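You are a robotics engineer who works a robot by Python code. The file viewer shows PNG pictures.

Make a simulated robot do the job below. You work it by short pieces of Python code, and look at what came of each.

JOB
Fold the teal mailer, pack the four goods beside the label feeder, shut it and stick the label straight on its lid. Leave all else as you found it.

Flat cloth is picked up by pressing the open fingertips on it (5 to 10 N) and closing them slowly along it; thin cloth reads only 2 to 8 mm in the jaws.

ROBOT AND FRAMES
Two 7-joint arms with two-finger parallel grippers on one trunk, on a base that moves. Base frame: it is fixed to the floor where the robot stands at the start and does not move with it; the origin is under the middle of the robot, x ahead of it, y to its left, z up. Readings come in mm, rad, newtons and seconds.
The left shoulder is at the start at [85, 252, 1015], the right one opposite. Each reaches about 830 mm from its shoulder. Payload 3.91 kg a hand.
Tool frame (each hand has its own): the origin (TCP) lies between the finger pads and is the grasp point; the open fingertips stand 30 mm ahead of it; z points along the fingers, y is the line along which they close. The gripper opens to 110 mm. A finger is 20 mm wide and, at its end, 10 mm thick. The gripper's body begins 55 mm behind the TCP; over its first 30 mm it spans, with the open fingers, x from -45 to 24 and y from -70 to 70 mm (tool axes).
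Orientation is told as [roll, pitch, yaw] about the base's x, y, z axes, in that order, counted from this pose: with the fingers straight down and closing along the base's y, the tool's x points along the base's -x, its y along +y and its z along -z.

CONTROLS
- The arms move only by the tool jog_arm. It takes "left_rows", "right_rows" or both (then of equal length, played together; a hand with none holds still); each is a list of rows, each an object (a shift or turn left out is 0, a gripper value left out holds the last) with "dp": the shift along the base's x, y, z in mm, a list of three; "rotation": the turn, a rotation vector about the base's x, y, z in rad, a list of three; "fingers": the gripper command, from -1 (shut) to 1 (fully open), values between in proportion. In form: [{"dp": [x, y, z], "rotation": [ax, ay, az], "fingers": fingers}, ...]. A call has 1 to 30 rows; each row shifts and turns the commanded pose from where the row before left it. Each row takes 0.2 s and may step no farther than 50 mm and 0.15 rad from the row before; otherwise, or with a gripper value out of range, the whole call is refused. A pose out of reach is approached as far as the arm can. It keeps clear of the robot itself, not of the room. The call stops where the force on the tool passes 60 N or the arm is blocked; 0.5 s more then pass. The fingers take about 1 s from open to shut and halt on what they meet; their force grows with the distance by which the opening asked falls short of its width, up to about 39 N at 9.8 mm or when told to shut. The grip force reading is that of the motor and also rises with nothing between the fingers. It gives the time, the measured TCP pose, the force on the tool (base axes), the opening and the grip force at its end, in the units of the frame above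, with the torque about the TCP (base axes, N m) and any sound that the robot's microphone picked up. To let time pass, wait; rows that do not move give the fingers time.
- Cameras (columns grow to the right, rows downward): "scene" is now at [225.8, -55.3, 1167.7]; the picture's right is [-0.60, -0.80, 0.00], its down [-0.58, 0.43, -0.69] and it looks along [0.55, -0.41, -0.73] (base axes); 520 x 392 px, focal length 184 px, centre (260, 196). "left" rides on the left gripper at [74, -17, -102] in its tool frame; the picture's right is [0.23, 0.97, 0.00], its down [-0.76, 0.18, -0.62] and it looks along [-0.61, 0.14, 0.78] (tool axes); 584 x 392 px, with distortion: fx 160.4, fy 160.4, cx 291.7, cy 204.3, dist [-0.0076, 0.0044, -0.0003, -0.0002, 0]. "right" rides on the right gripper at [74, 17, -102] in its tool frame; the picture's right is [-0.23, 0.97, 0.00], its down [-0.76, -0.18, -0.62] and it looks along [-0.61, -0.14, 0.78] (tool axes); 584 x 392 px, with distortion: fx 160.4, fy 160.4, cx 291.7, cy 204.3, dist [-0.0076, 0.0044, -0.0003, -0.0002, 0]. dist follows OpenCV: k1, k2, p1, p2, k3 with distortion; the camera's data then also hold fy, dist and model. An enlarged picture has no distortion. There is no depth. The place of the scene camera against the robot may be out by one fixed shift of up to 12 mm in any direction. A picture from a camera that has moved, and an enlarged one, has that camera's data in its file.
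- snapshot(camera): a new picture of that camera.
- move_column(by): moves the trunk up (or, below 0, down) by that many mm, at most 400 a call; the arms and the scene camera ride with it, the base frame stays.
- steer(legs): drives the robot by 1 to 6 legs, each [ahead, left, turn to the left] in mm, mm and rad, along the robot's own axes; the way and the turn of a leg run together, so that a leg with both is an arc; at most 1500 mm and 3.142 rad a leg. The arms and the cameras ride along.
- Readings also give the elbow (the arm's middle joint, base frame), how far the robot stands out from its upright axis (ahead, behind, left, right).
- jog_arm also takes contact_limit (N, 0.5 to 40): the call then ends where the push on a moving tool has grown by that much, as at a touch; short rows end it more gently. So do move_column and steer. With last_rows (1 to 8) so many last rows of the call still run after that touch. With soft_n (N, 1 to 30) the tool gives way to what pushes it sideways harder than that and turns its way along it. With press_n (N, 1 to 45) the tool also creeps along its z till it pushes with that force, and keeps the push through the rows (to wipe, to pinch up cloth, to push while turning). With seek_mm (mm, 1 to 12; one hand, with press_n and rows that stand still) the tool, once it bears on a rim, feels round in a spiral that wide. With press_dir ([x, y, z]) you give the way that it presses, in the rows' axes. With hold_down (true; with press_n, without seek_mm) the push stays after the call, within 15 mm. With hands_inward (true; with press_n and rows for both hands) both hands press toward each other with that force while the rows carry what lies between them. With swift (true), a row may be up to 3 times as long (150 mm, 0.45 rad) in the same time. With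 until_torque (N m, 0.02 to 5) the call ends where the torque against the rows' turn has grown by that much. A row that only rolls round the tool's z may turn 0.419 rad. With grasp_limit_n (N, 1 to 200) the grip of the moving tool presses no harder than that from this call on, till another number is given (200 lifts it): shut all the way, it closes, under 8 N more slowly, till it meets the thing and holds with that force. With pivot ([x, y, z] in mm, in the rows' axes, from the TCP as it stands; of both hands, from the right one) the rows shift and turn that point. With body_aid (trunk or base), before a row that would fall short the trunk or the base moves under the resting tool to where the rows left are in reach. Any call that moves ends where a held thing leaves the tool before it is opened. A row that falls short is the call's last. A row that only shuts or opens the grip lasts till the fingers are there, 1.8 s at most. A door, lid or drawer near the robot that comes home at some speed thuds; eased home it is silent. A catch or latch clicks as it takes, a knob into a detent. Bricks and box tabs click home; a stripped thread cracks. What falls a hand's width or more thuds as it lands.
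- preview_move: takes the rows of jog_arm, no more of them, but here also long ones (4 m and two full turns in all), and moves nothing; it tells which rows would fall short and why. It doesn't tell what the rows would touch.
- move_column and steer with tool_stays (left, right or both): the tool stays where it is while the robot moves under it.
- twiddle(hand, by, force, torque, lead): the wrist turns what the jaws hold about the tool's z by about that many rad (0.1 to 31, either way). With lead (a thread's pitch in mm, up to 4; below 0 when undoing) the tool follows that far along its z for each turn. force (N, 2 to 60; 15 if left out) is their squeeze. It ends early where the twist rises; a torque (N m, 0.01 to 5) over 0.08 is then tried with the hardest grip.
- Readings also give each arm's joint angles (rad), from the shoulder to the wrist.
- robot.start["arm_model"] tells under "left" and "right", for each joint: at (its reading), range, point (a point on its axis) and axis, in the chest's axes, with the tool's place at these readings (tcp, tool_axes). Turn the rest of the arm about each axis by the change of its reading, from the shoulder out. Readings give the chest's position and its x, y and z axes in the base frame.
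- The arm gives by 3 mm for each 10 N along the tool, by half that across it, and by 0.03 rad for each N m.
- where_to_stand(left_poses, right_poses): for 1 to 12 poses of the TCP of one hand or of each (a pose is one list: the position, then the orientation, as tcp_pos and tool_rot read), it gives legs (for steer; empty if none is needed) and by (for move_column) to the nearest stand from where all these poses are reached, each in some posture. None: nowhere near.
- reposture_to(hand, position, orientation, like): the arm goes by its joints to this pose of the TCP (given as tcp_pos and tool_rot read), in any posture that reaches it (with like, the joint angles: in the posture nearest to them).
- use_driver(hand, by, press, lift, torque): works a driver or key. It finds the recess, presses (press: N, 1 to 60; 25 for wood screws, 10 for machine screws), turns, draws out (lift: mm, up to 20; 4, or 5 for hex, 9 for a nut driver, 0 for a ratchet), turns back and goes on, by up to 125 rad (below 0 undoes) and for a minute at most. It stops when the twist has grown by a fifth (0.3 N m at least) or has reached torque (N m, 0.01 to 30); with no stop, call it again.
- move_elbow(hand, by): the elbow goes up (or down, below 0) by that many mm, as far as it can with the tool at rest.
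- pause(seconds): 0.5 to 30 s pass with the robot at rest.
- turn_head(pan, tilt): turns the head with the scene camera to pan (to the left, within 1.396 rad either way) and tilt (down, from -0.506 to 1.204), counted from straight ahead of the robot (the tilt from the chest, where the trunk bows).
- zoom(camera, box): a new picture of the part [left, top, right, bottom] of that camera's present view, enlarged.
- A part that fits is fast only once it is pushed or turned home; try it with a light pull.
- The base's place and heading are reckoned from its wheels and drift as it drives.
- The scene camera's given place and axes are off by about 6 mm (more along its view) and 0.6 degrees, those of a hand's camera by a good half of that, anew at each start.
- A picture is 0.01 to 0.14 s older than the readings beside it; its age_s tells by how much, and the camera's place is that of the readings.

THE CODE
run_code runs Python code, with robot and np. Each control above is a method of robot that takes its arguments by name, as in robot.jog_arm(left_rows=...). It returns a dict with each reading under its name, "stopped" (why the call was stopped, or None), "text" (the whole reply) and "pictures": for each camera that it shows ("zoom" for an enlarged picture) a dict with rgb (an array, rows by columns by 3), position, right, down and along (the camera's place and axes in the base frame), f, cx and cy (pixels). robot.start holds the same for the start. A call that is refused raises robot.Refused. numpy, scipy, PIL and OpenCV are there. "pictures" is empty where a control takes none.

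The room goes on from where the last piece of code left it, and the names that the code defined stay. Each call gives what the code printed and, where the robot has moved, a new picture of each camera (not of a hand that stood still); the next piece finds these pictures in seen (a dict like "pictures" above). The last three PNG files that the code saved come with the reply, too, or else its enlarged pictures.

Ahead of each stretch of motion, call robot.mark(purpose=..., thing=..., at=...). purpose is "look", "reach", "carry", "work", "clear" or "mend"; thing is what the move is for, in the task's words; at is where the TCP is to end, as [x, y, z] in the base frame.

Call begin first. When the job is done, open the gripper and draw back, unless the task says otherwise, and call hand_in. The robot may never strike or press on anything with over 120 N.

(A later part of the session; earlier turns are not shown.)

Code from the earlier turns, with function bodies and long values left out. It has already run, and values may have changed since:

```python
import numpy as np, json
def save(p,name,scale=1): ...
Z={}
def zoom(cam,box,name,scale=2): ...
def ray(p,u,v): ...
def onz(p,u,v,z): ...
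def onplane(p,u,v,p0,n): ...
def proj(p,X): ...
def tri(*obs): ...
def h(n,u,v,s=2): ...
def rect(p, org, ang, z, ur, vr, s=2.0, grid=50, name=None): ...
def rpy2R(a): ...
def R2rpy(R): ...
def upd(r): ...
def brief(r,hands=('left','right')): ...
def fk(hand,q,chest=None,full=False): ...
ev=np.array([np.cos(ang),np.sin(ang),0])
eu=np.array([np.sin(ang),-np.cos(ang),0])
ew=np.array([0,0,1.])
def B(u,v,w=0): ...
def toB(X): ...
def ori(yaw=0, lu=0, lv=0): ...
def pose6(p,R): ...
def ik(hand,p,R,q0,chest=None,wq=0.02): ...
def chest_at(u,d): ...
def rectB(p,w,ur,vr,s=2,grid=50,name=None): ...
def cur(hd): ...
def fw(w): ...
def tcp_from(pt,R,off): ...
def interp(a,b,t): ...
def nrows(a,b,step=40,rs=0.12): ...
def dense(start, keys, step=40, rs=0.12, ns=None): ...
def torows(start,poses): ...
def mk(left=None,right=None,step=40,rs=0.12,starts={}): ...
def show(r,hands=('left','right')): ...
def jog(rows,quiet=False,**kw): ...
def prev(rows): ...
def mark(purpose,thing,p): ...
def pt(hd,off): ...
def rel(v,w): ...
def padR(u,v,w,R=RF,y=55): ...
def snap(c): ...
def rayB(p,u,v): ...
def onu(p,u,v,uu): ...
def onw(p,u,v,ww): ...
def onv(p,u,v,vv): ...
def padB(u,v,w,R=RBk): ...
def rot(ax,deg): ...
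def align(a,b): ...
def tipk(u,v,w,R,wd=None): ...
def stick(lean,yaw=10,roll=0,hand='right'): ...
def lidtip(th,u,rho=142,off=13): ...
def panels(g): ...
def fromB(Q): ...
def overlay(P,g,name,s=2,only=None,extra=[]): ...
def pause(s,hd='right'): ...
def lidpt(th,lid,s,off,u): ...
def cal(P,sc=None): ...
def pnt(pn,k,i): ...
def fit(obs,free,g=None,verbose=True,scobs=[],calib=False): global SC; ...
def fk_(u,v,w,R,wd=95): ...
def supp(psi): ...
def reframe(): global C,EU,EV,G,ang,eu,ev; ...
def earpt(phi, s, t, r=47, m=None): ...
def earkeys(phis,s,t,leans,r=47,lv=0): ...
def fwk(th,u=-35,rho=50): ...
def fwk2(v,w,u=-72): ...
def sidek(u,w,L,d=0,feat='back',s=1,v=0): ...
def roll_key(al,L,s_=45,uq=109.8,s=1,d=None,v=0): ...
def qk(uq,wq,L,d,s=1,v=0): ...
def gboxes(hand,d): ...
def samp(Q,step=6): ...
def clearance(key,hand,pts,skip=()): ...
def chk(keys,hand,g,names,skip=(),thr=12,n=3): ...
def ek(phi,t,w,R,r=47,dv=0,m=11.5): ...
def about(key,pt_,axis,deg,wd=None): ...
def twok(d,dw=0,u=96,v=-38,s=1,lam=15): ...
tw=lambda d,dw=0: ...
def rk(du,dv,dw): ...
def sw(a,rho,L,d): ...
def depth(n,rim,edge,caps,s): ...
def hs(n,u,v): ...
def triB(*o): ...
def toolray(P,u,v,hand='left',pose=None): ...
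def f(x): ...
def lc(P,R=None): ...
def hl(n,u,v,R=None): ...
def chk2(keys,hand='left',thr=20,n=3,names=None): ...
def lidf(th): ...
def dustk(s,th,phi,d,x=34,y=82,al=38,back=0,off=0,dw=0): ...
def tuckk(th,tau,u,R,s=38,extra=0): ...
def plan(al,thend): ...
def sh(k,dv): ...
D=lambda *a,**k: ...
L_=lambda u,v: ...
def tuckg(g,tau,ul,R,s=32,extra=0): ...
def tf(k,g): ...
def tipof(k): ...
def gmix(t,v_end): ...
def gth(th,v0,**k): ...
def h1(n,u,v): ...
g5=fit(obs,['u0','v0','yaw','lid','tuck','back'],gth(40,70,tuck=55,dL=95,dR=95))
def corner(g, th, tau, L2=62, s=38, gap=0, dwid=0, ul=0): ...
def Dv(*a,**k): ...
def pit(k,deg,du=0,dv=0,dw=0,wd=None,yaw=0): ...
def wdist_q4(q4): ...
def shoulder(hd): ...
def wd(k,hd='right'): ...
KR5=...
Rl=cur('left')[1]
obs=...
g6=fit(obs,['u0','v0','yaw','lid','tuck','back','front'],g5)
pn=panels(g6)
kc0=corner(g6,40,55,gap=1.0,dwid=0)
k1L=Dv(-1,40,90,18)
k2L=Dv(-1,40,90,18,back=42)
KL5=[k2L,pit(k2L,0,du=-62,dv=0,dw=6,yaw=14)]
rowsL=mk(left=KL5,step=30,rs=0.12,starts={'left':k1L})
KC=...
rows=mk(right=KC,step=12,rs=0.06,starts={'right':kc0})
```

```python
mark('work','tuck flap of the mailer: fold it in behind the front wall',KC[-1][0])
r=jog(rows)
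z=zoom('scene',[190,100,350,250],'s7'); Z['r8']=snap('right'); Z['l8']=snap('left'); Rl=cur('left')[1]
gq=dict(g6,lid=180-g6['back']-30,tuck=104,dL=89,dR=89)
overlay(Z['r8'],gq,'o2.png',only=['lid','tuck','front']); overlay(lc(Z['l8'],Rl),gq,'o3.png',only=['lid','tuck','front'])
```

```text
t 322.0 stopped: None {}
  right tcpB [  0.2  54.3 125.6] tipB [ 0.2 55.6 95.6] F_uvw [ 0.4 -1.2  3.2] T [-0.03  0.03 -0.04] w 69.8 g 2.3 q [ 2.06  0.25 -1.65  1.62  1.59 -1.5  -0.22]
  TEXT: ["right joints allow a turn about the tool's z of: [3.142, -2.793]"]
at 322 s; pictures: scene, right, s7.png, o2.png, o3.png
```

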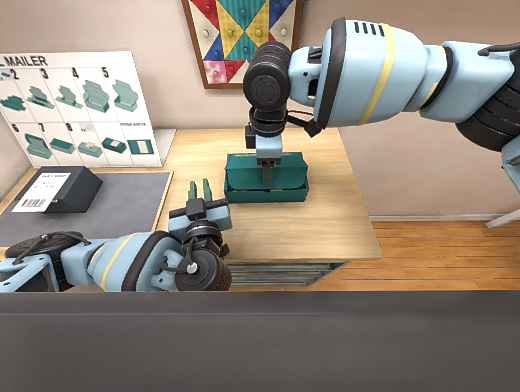

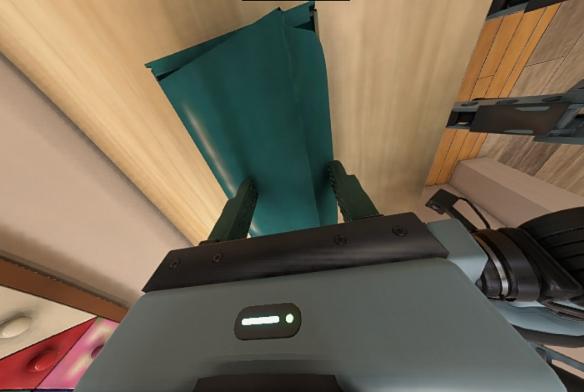

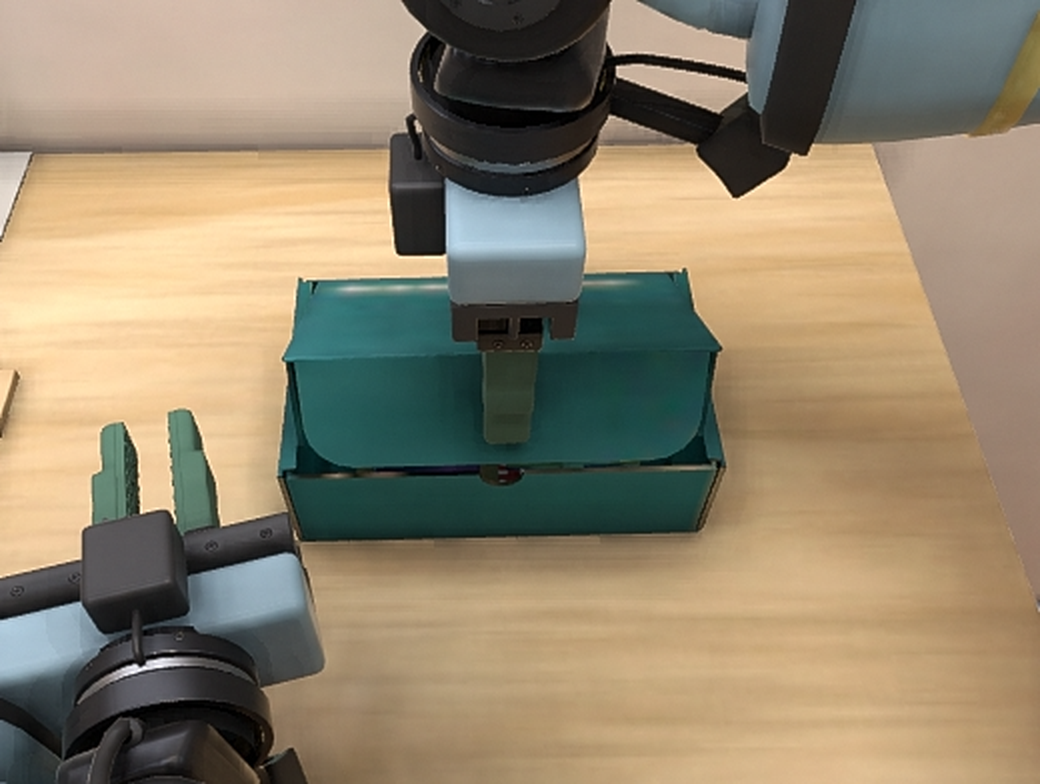

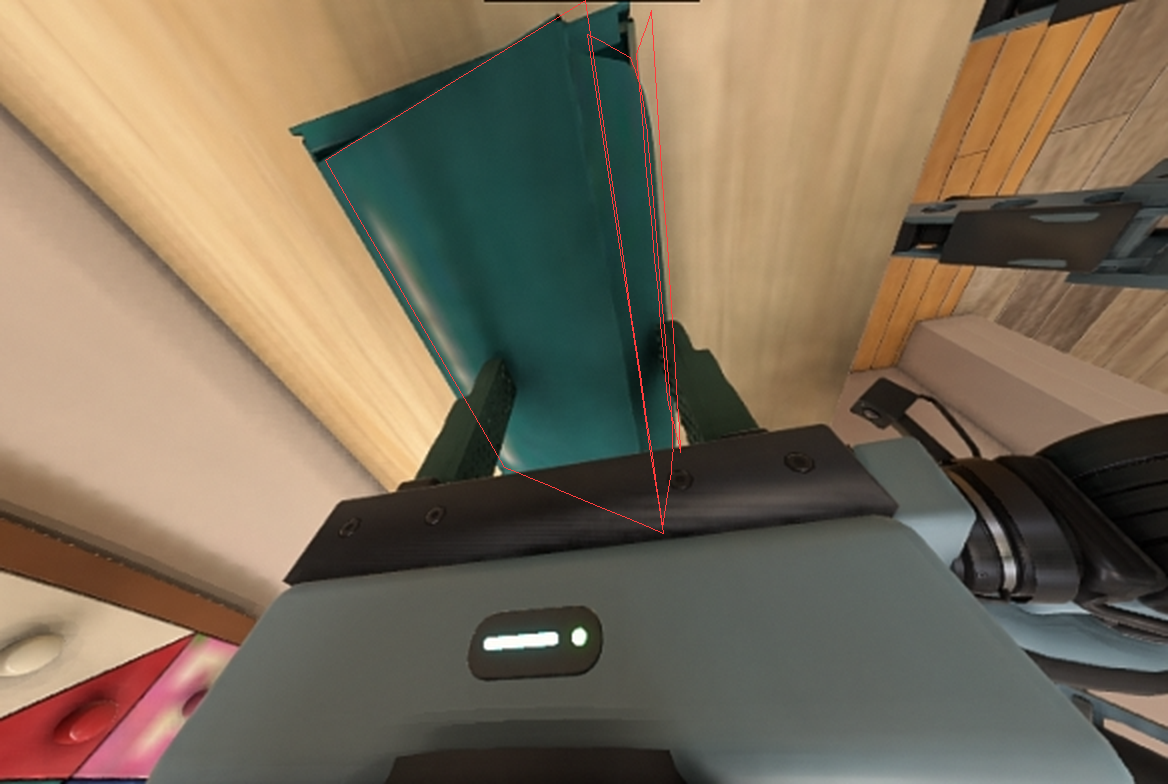

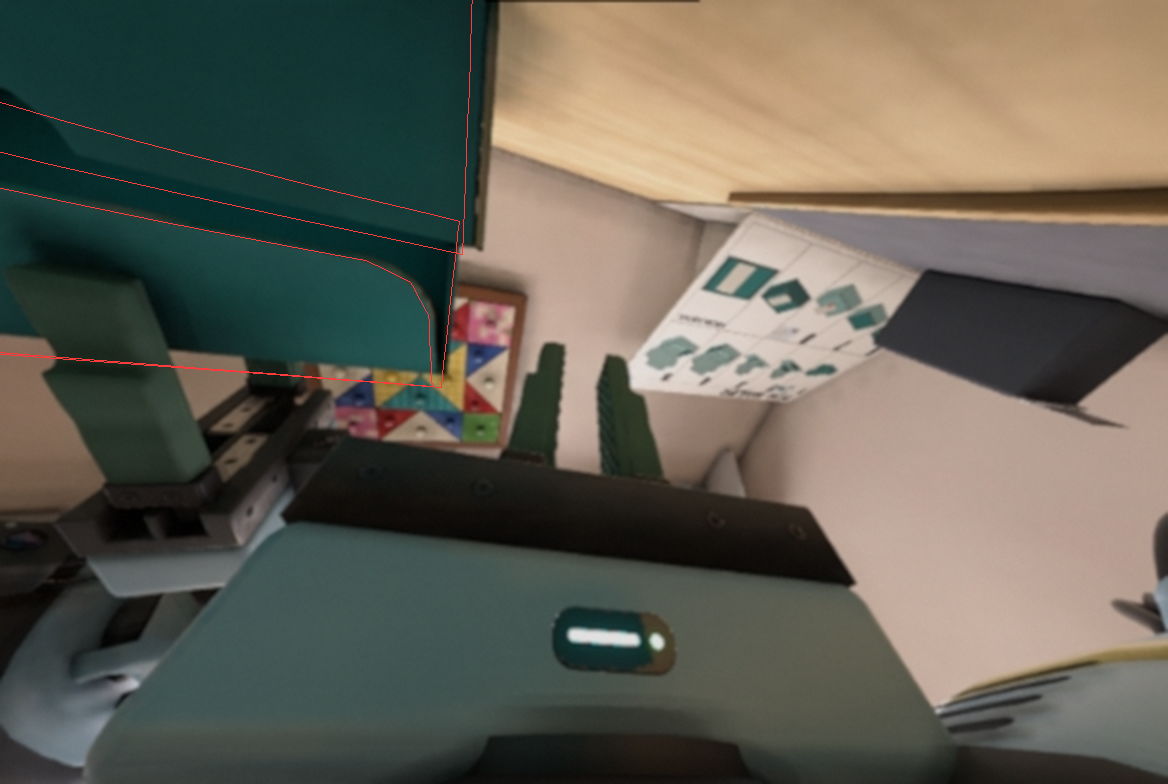

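```python
obs=[hs('s7',721,350)+('lid',2),hs('s7',284,360)+('lid',3),hs('s7',684,270)+('back',2),hs('s7',303,280)+('back',3),hs('s7',725,463)+('outR',3),hs('s7',703,528)+('outR',0),hs('s7',277,475)+('outL',3),hs('s7',299,538)+('outL',0),hs('s7',668,460)+('tuck',4),hs('s7',335,467)+('tuck',5),
 h('r8',560,15)+('lid',2),h('r8',292,130)+('back',2),hl('l8',483,248,Rl)+('outL',3),hl('l8',440,372,Rl)+('lid',3),hl('l8',365,258,Rl)+('tuck',5)]
g7=fit(obs,['u0','v0','yaw','lid','tuck','back'],gq)
pn=panels(g7); print(pn['lid'].round(1),pn['tuck'][[4,5]].round(1),pn['front'].round(1), 180-g7['back']-g7['lid'])
zoom('scene',[225,160,315,210],'s8'); zoom('right',[270,0,360,110],'r9'); overlay(Z['r9'],g7,'o2.png',only=['lid','tuck','front'])
```

```text
{'u0': -0.2, 'v0': 84.5, 'yaw': 0.2, 'lid': 60.3, 'tuck': 93.6, 'back': 91.2} res [1.4 0.8 2.8 3.8 2.1 3.5 2.9 2.7 5.8 6.2 1.3 2.4 4.2 2.6 1.5]
[[-97.2 149.8  65. ]
 [ 96.4 150.5  65. ]
 [ 96.8  36.7 126.8]
 [-96.8  36.  126.8]] [[ 74.1  12.6  73.9]
 [-73.9  12.1  73.9]] [[-104.5   17.1    1. ]
 [ 104.5   17.9    1. ]
 [ 104.5   18.2   64.7]
 [-104.5   17.5   64.7]] 28.5
at 322 s; pictures: s8.png, r9.png, o2.png
```

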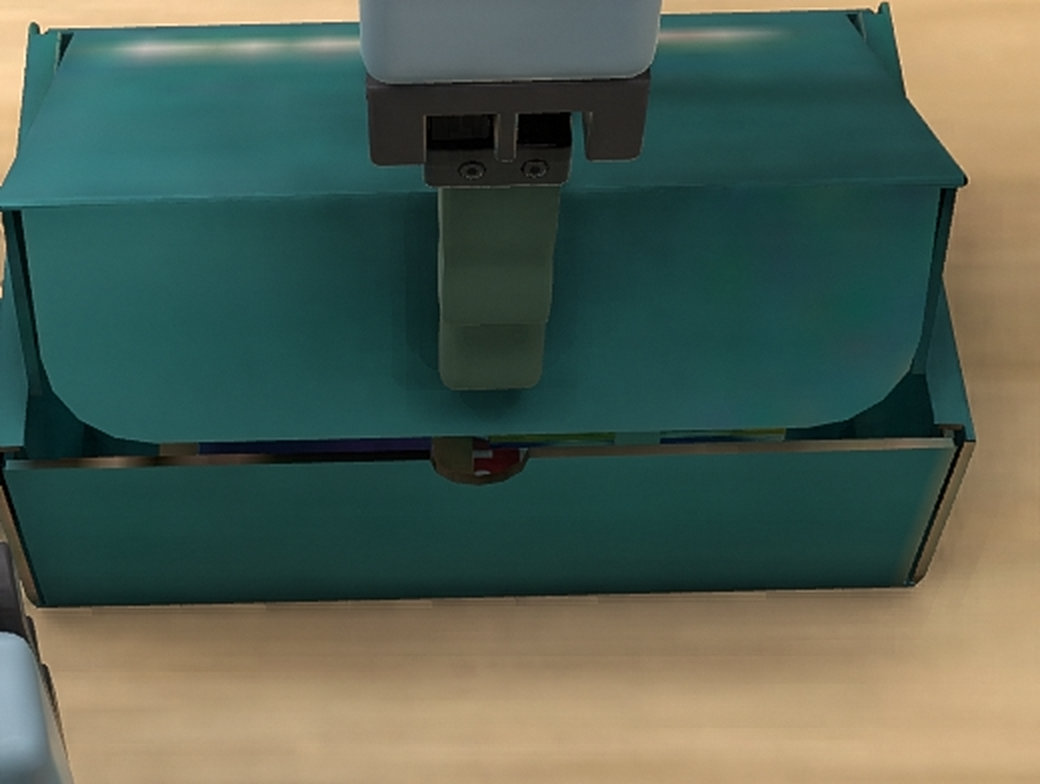

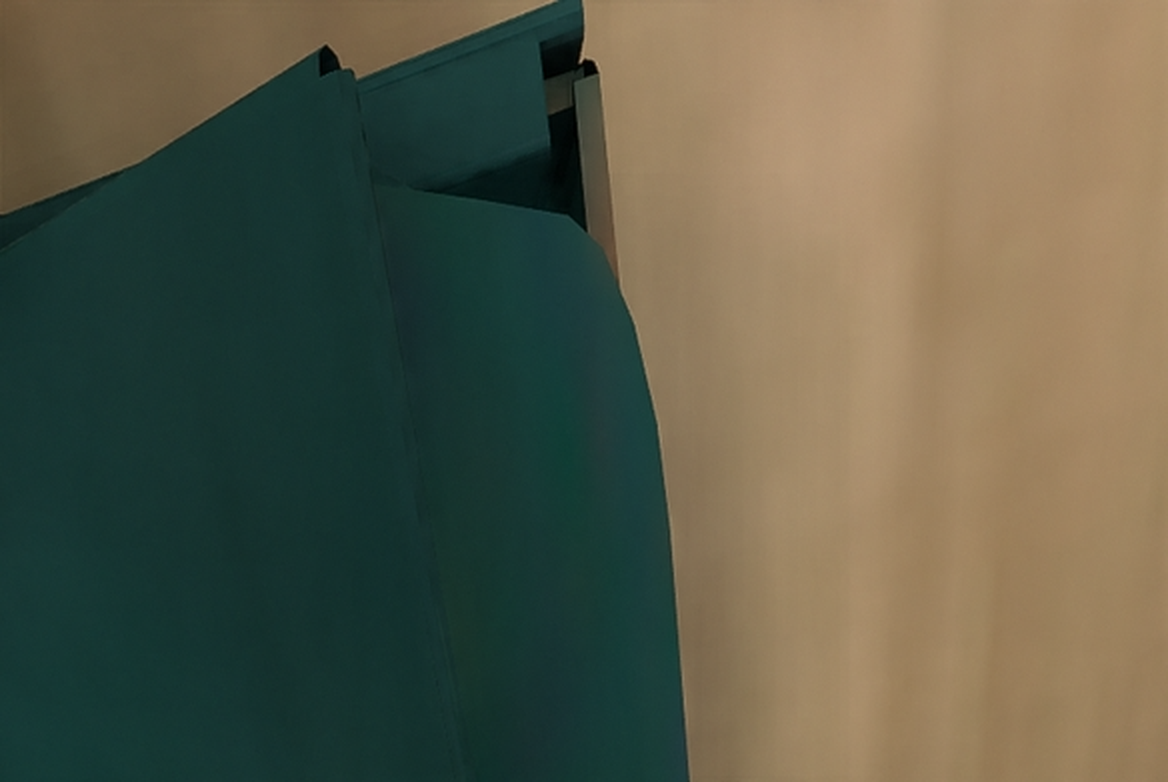

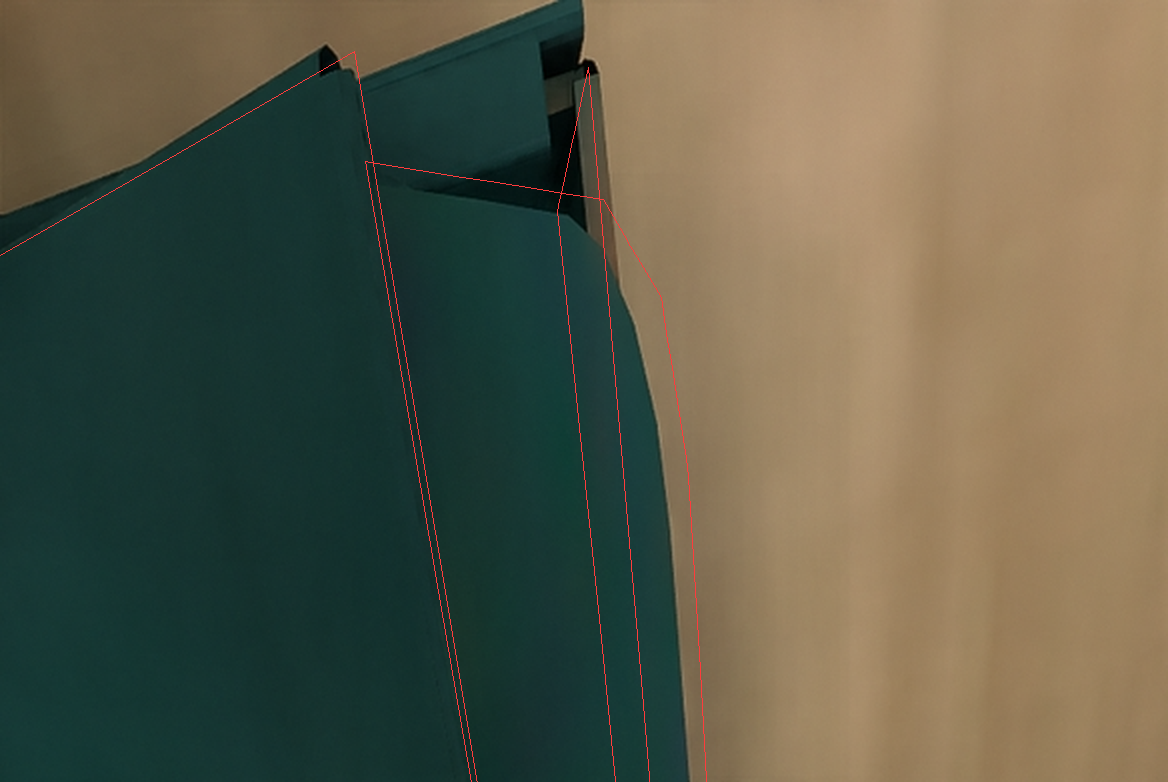

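```python
k=corner(g7,28.5,95,L2=68,s=36); print(tipof(k),k[2],np.degrees(np.arcsin(-k[1][:,2]@ev)))
KC2=[corner(g7,28.5,103,L2=68,s=36,dwid=-1.5),corner(g7,28.3,111,L2=68,s=36,dwid=-1.5)]
for k in KC2: print(tipof(k),round(k[2],1),np.degrees(np.arcsin(-k[1][:,2]@ev)).round(1))
rows=mk(right=KC2,step=2.5,rs=0.03,starts={'right':KC[-1]}); print(len(rows['right_rows']))
r=jog(rows)
z=zoom('scene',[215,155,325,215],'s9'); zoom('right',[270,0,360,110],'r10'); Z['l9']=snap('left'); save(Z['l9'],'l9.png',2)
```

```text
[-0.1 55.9 96.4] 70.2037387822468 -3.4665737938242747
[-0.1 58.3 95.4] 64.2 -5.3
[-0.1 60.6 94.6] 59.4 -7.0
3
t 322.9 stopped: None {}
  right tcpB [  0.8  57.6 125.2] tipB [ 0.7 61.2 95.4] F_uvw [ 0.2 -2.6  3.5] T [ 0.01  0.   -0.09] w 59.8 g 2.1 q [ 2.06  0.26 -1.66  1.66  1.52 -1.47 -0.17]
  TEXT: ["right joints allow a turn about the tool's z of: [3.142, -2.793]"]
at 323 s; pictures: scene, right, s9.png, r10.png, l9.png
```

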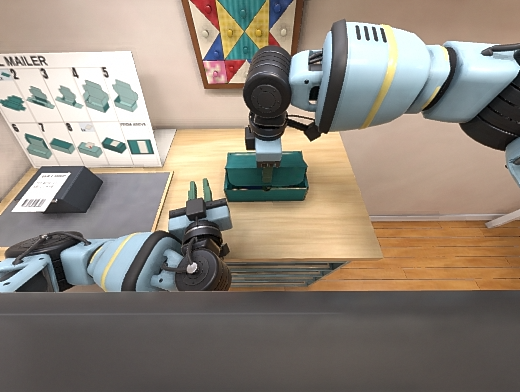

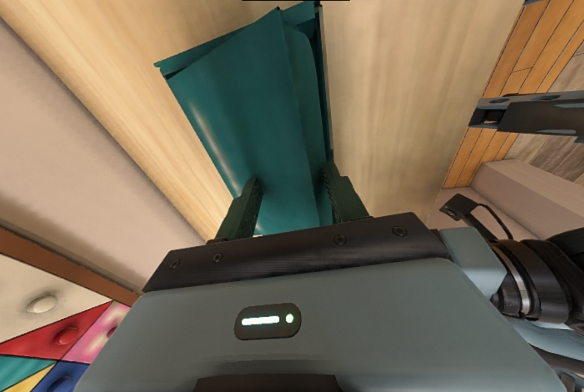

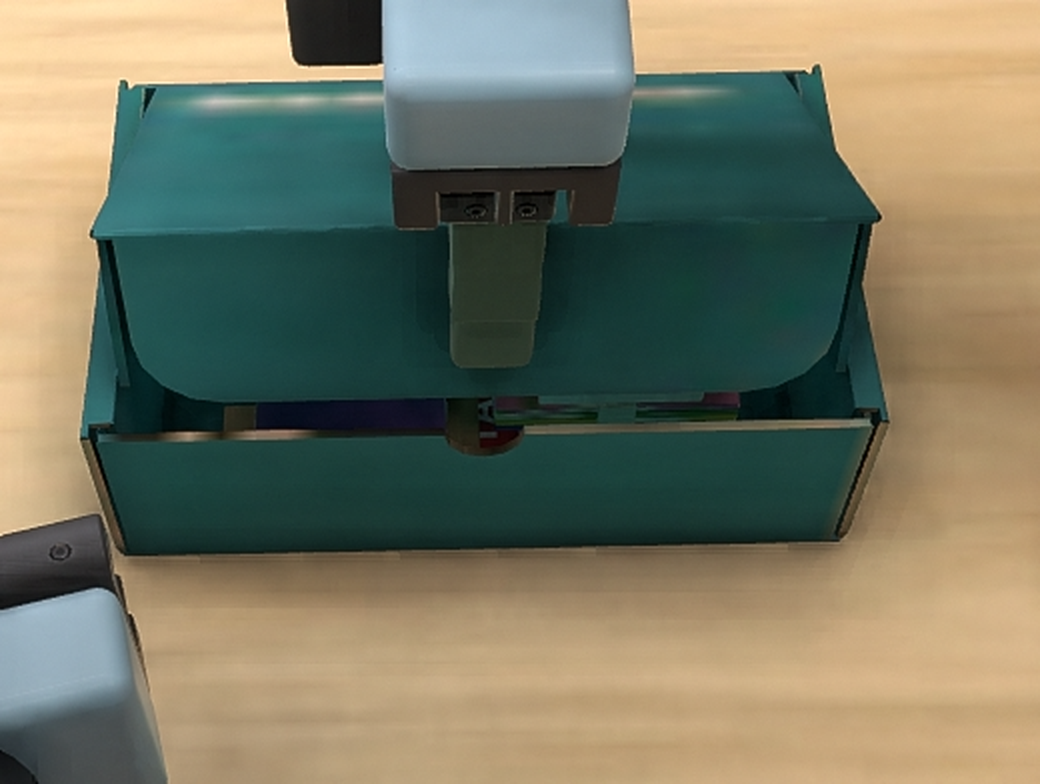

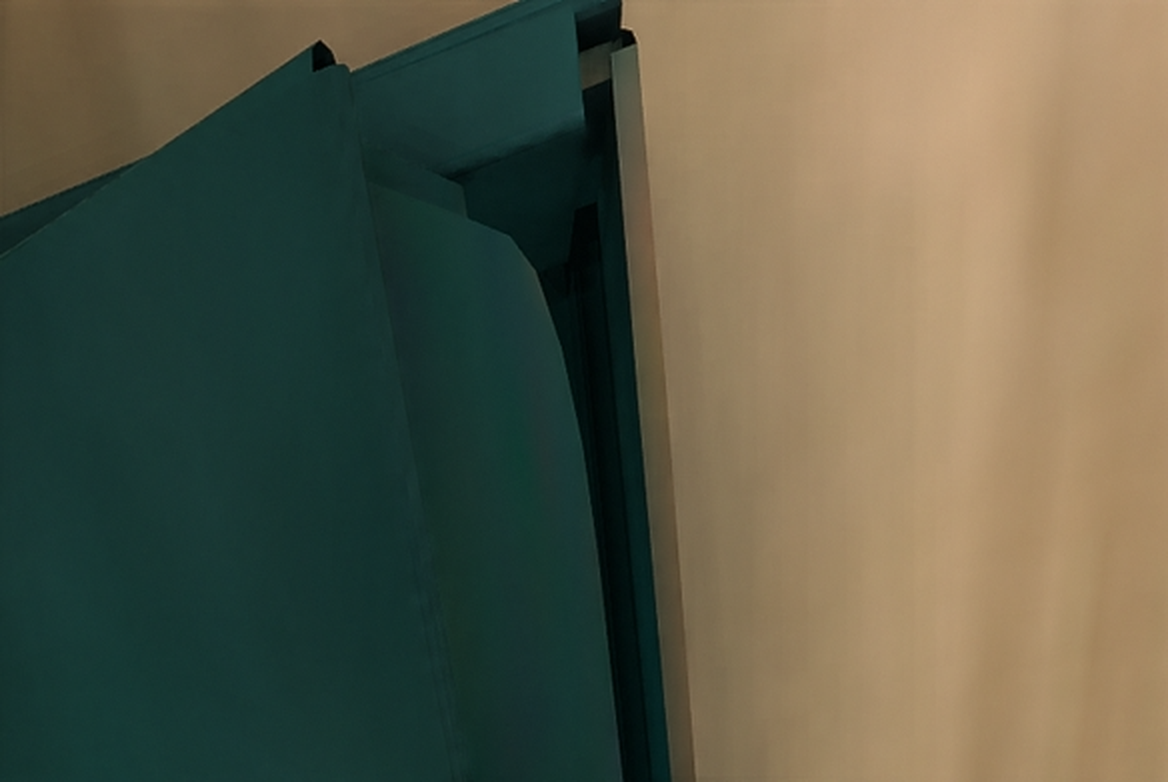

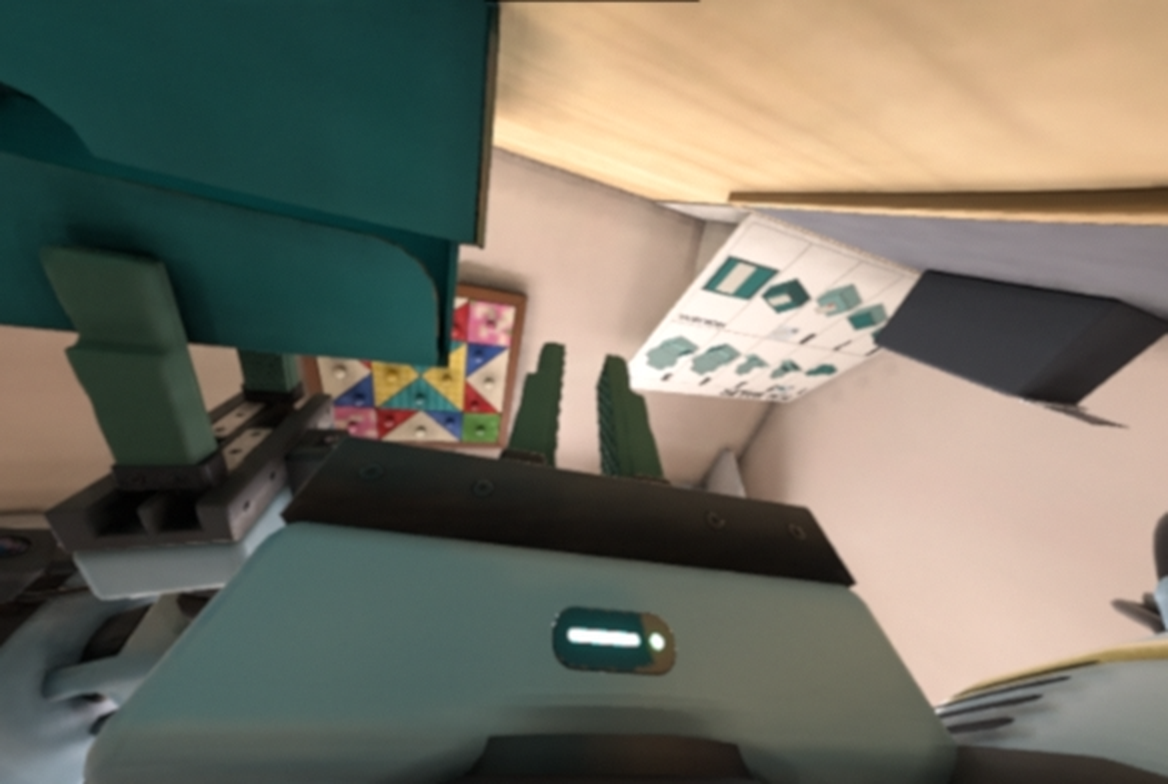

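```python
Hh=(0,152,65)
kk=KC2[-1]
KC3=[about(kk,Hh,eu,a) for a in (3,6,9)]
for k in KC3: print(tipof(k),np.degrees(np.arcsin(-k[1][:,2]@ev)).round(1),[toB(k[0]+k[1]@np.array([0,y,30])).round(1) for y in (-40,-30,30,40)])
rows=mk(right=KC3,step=10,rs=0.06,starts={'right':kk}); print(len(rows['right_rows']))
```

```text
[-0.1 59.2 89.7] -10.0 [array([-0.3, 98.6, 96.7]), array([-0.2, 88.7, 95. ]), array([-0. , 29.7, 84.5]), array([ 0. , 19.8, 82.8])]
[-0.1 58.  84.8] -13.0 [array([-0.3, 97. , 93.9]), array([-0.2, 87.3, 91.6]), array([-0. , 28.8, 78.1]), array([ 0. , 19.1, 75.8])]
[-0.1 57.1 79.9] -16.0 [array([-0.3, 95.6, 90.9]), array([-0.2, 86. , 88.2]), array([-0. , 28.3, 71.6]), array([ 0. , 18.7, 68.8])]
3
at 323 s; pictures: none, as the robot has not moved
```

```python
mark('work','lid of the mailer: lower it so that the tuck enters',KC3[-1][0])
r=jog(rows,contact_limit=8)
z=zoom('scene',[215,155,325,215],'s10'); zoom('right',[270,0,360,110],'r11'); Z['l10']=snap('left'); save(Z['l10'],'l10.png',2)
```

```text
t 324.2 stopped: None {}
  right tcpB [  0.   50.2 110.8] tipB [ 0.  58.5 82. ] F_uvw [-0.2 -0.1  4.2] T [ 0.08 -0.   -0.02] w 60.1 g 3.1 q [ 2.06  0.27 -1.72  1.8   1.33 -1.42 -0.02]
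  TEXT: ["right joints allow a turn about the tool's z of: [3.316, -2.967]"]
at 324 s; pictures: scene, right, s10.png, r11.png, l10.png
```

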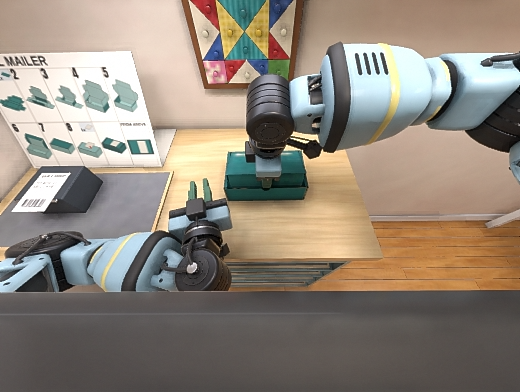

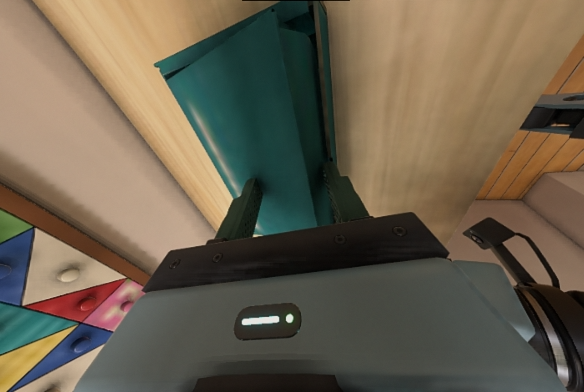

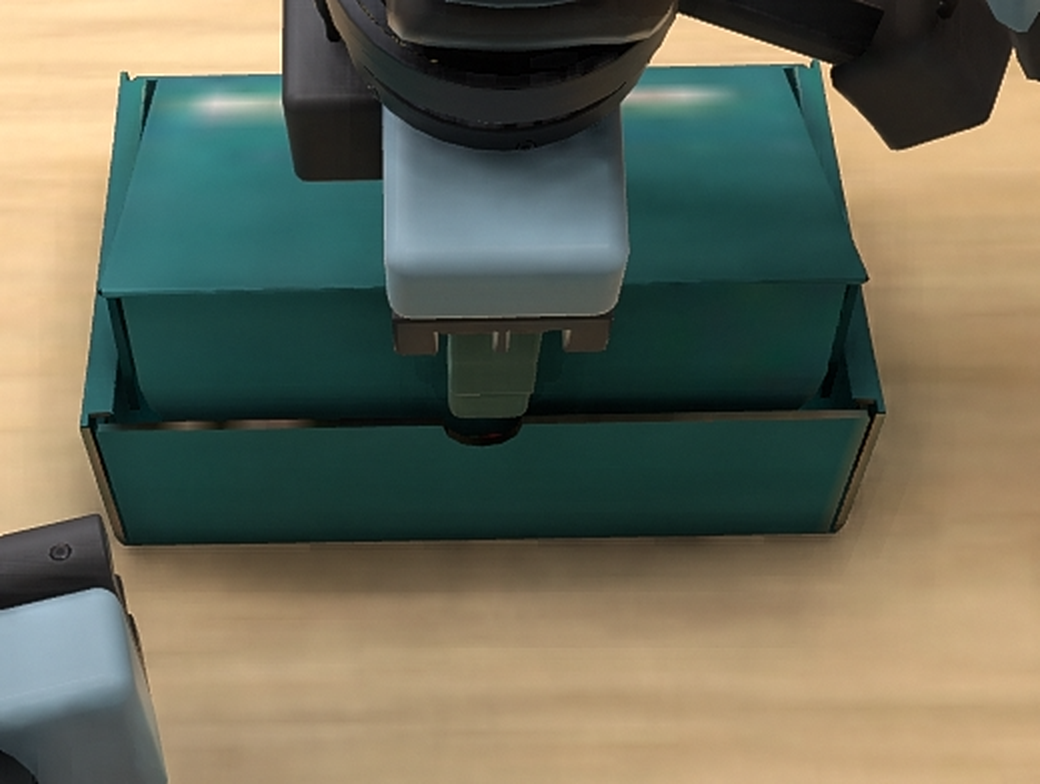

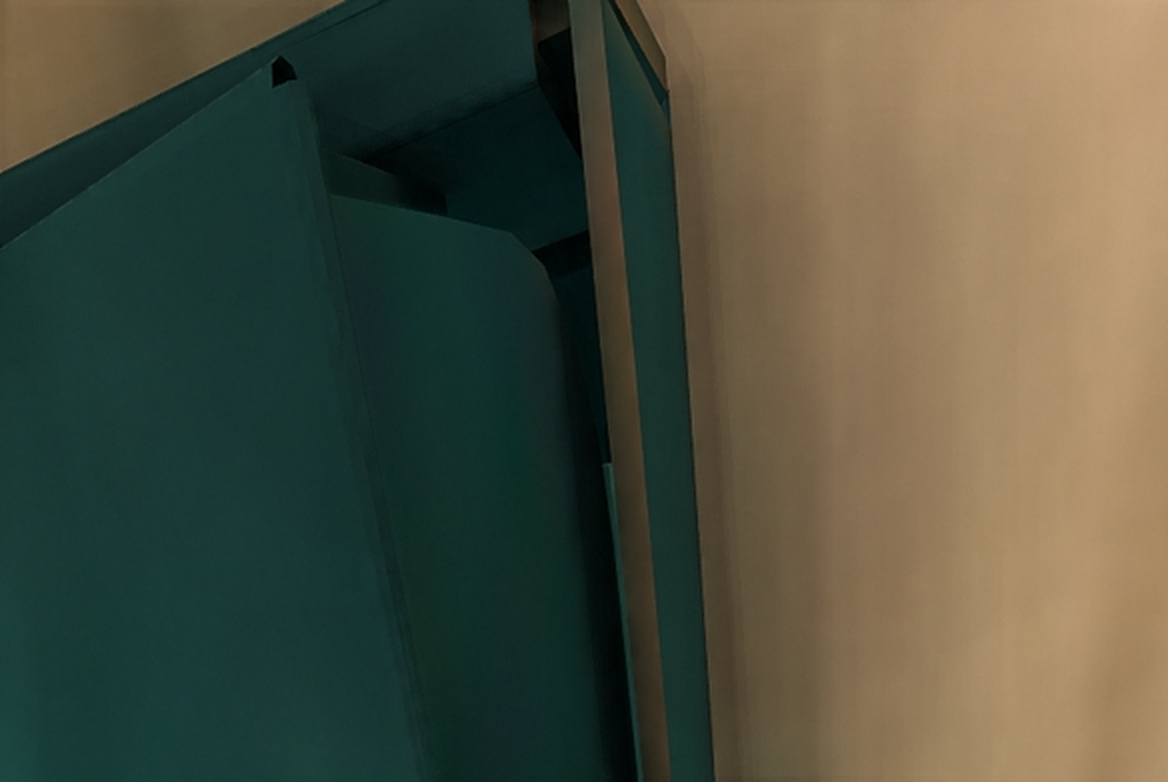

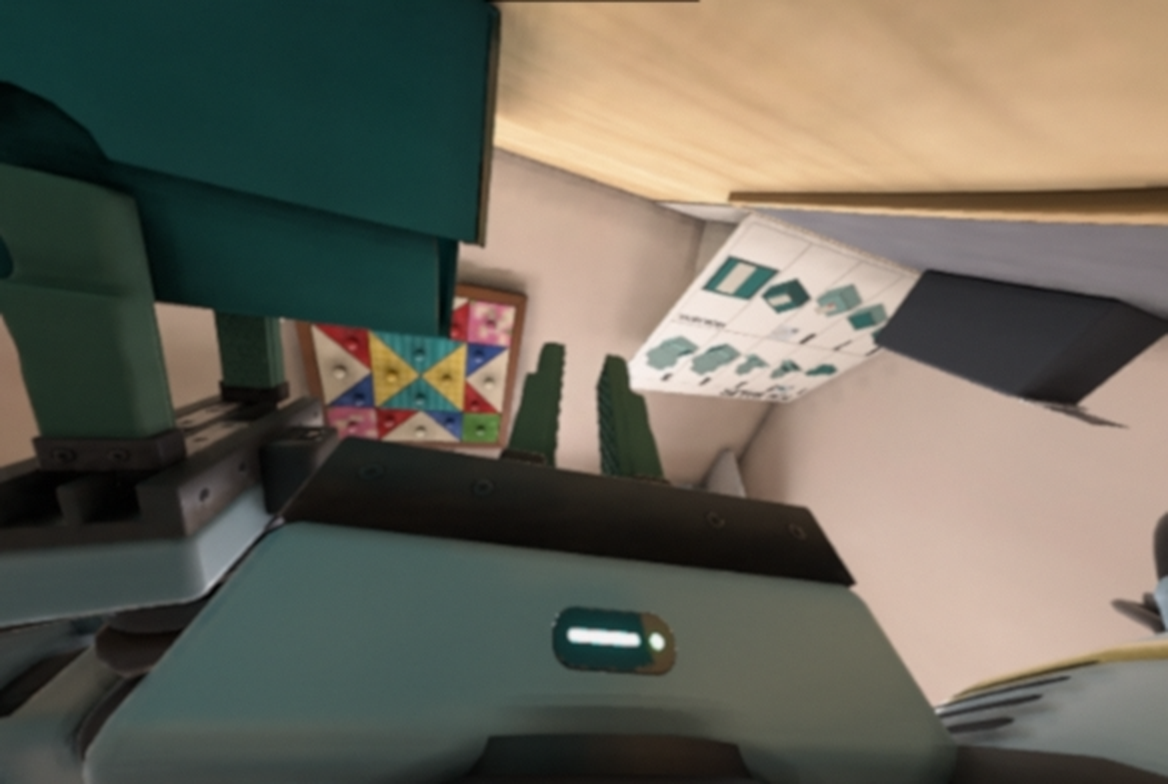

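```python
def lidk(th,wd_,lean,L2=70,Hv=152.5,Hw=65):
    t=np.radians(th); pr=B(0,Hv-L2*np.cos(t)+1.2*np.sin(t),Hw+L2*np.sin(t)+1.2*np.cos(t))
    R=rot(eu,-(lean+16))@KC3[-1][1]
    return (pr-R@np.array([0,-wd_/2,30]),R,wd_)
print(tipof(lidk(18.4,59.4,-16)),tipof(KC3[-1]))
KC4=[lidk(17.5,67,-12),lidk(16,75,-8),lidk(13.5,83,-4),lidk(10,88,0),lidk(5,88,0),lidk(1,88,0)]
for k in KC4: print(tipof(k),[toB(k[0]+k[1]@np.array([0,y,30])).round(1) for y in (-k[2]/2,k[2]/2)])
rows=mk(right=KC4,step=10,rs=0.08,starts={'right':KC3[-1]}); prev(rows)
mark('work','lid of the mailer: press it shut',KC4[-1][0])
r=jog(rows,contact_limit=15)
z=zoom('scene',[215,155,325,215],'s11'); Z['r12']=snap('right'); save(Z['r12'],'r12.png',2); Z['l11']=snap('left'); save(Z['l11'],'l11.png',2)
```

```text
[ 0.1 57.9 80. ] [-0.1 57.1 79.9]
[ 0.1 53.3 80.2] [array([-0. , 86.1, 87.2]), array([ 0.2, 20.6, 73.2])]
[ 0.1 48.4 80.2] [array([-0. , 85.5, 85.4]), array([ 0.3, 11.3, 75. ])]
[ 0.1 43.3 79.6] [array([-0. , 84.7, 82.5]), array([ 0.3,  1.9, 76.7])]
[ 0.2 39.8 78.3] [array([ 0. , 83.8, 78.3]), array([ 0.3, -4.2, 78.3])]
[ 0.2 38.9 72.3] [array([ 0. , 82.9, 72.3]), array([ 0.3, -5.1, 72.3])]
[ 0.2 38.5 67.4] [array([ 0. , 82.5, 67.4]), array([ 0.3, -5.5, 67.4])]
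{'right_rows': 6} every row is in reach
t 325.9 stopped: None {}
  right tcpB [ 0.7 40.6 98.7] tipB [ 0.6 40.7 68.7] F_uvw [0.5 2.1 4.3] T [ 0.24 -0.01  0.01] w 87.5 g 0.3 q [ 2.02  0.25 -1.67  1.65  1.59 -1.47 -0.19]
  TEXT: ["right joints allow a turn about the tool's z of: [3.142, -2.793]"]
at 326 s; pictures: scene, right, s11.png, r12.png, l11.png
```

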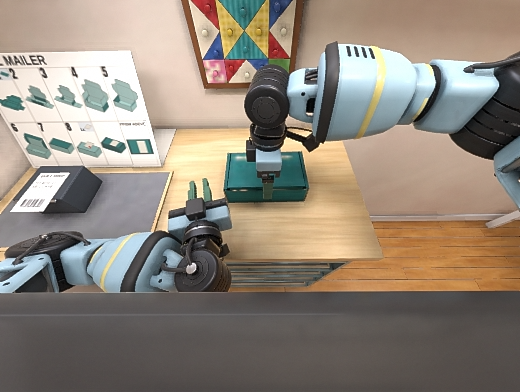

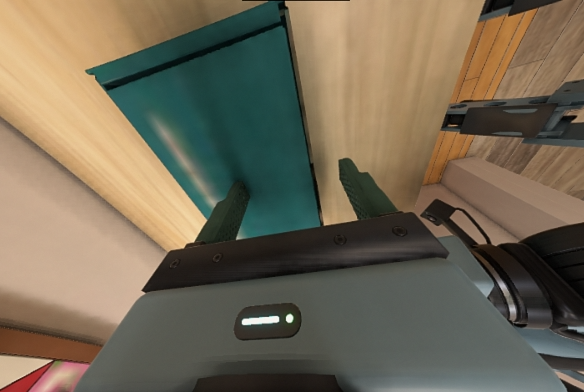

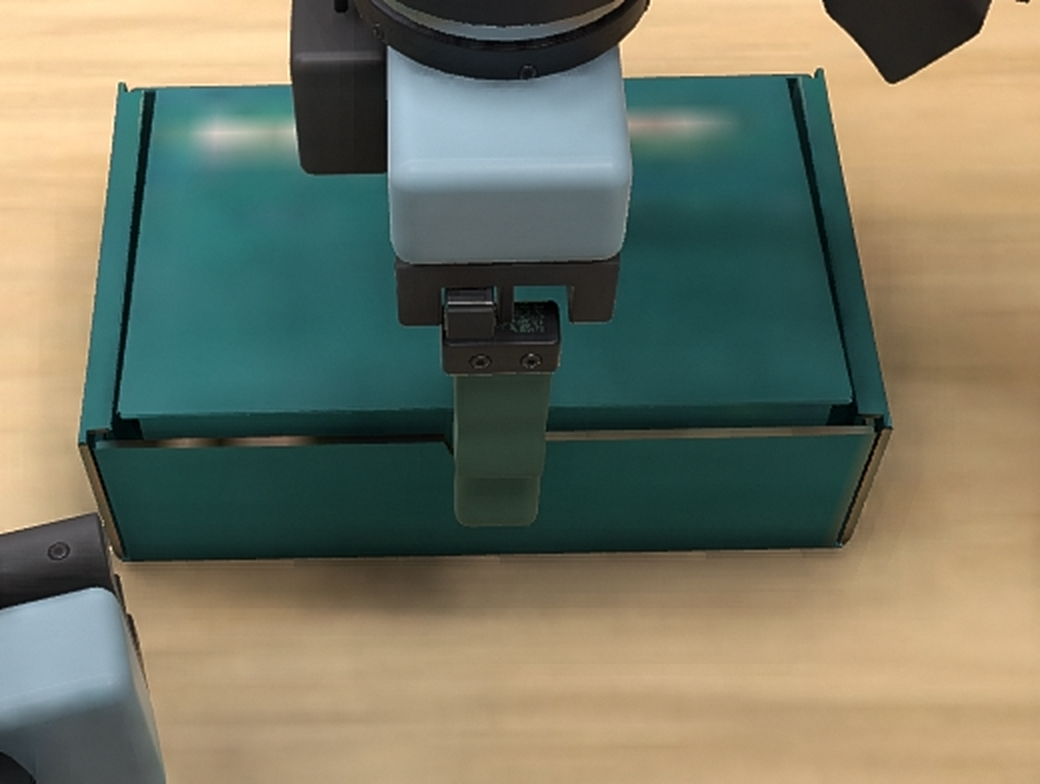

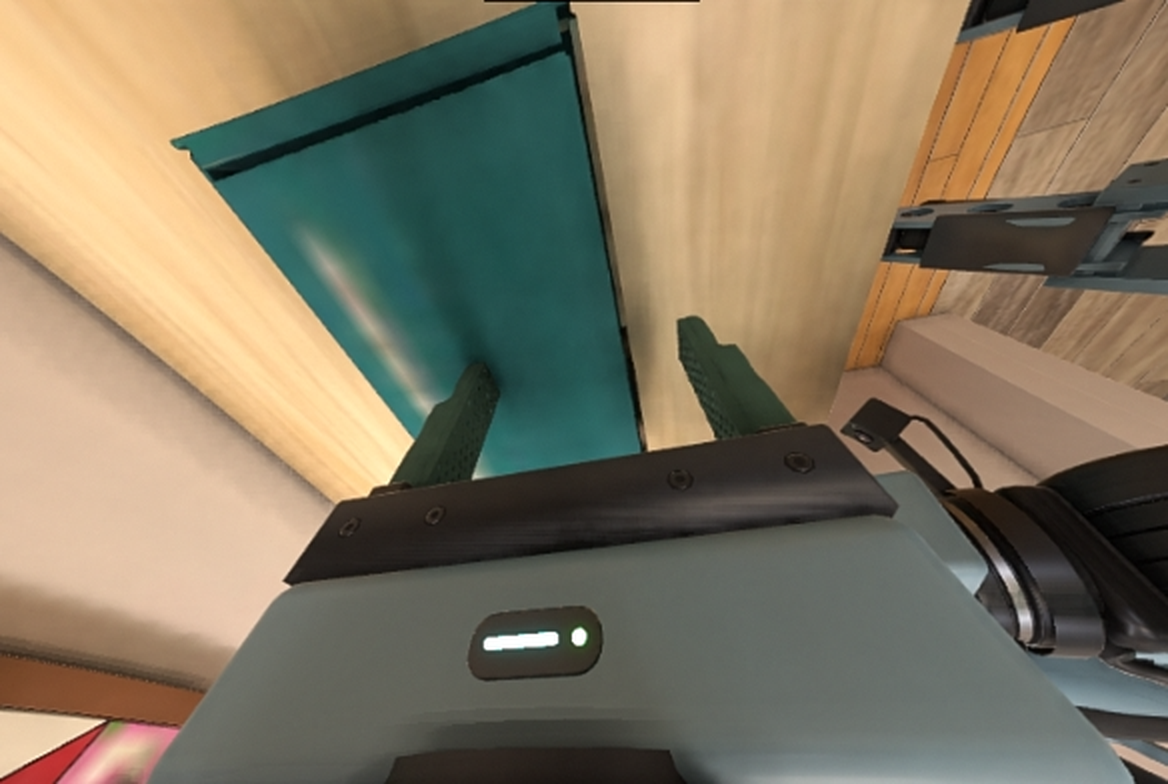

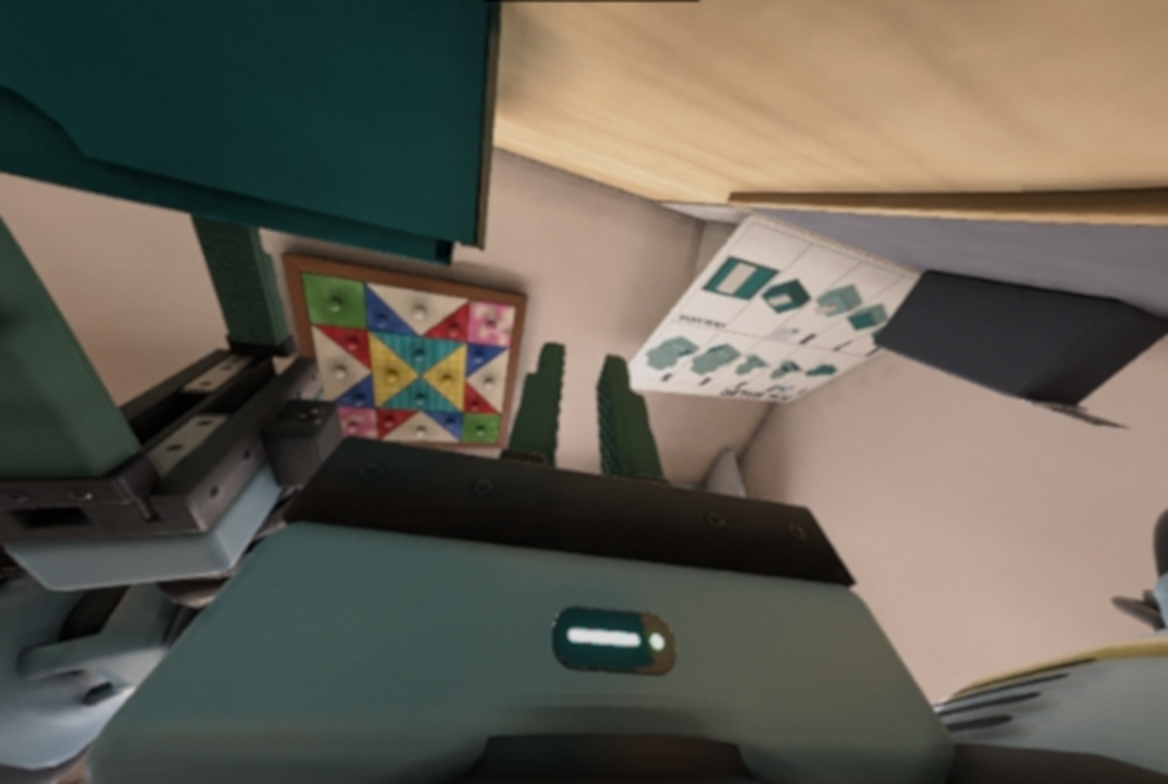

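```python
mark('work','lid of the mailer: press it home',KC4[-1][0]-7*ew)
r=jog({'right_rows':[{'dp':[0,0,-1.6]} for i in range(5)]},contact_limit=8)
print(r['text'][:300])
z=zoom('scene',[215,155,325,215],'s12'); Z['r13']=snap('right'); save(Z['r13'],'r13.png',2); zoom('left',[100,40,280,160],'l12')
```

```text
t 327.1 stopped: None {}
  right tcpB [ 1.7 39.6 92.7] tipB [ 1.7 39.7 62.7] F_uvw [-0.1 -1.2  6.1] T [ 0.23  0.02 -0.01] w 87.3 g 0.1 q [ 2.01  0.25 -1.68  1.65  1.57 -1.46 -0.19]
  TEXT: ["right joints allow a turn about the tool's z of: [3.142, -2.793]"]
time_s: 327.1
left_tcp_pos: [483.2, -119.8, 960.7]
left_tool_rot: [-0.06, -1.434, 0.066]
left_force: [-1.3, -0.5, 0.8]
left_ft_torque: [0.0, 0.01, 0.01]
left_width: 18.0
left_grip_force: 0.0
left_joint angles: [1.187, 0.546, -1.557, 2.381, -0.719, -2.021, 1.426]
left_elbow: [402.7, 166.6, 948.5]
rig
at 327 s; pictures: scene, right, s12.png, r13.png, l12.png
```

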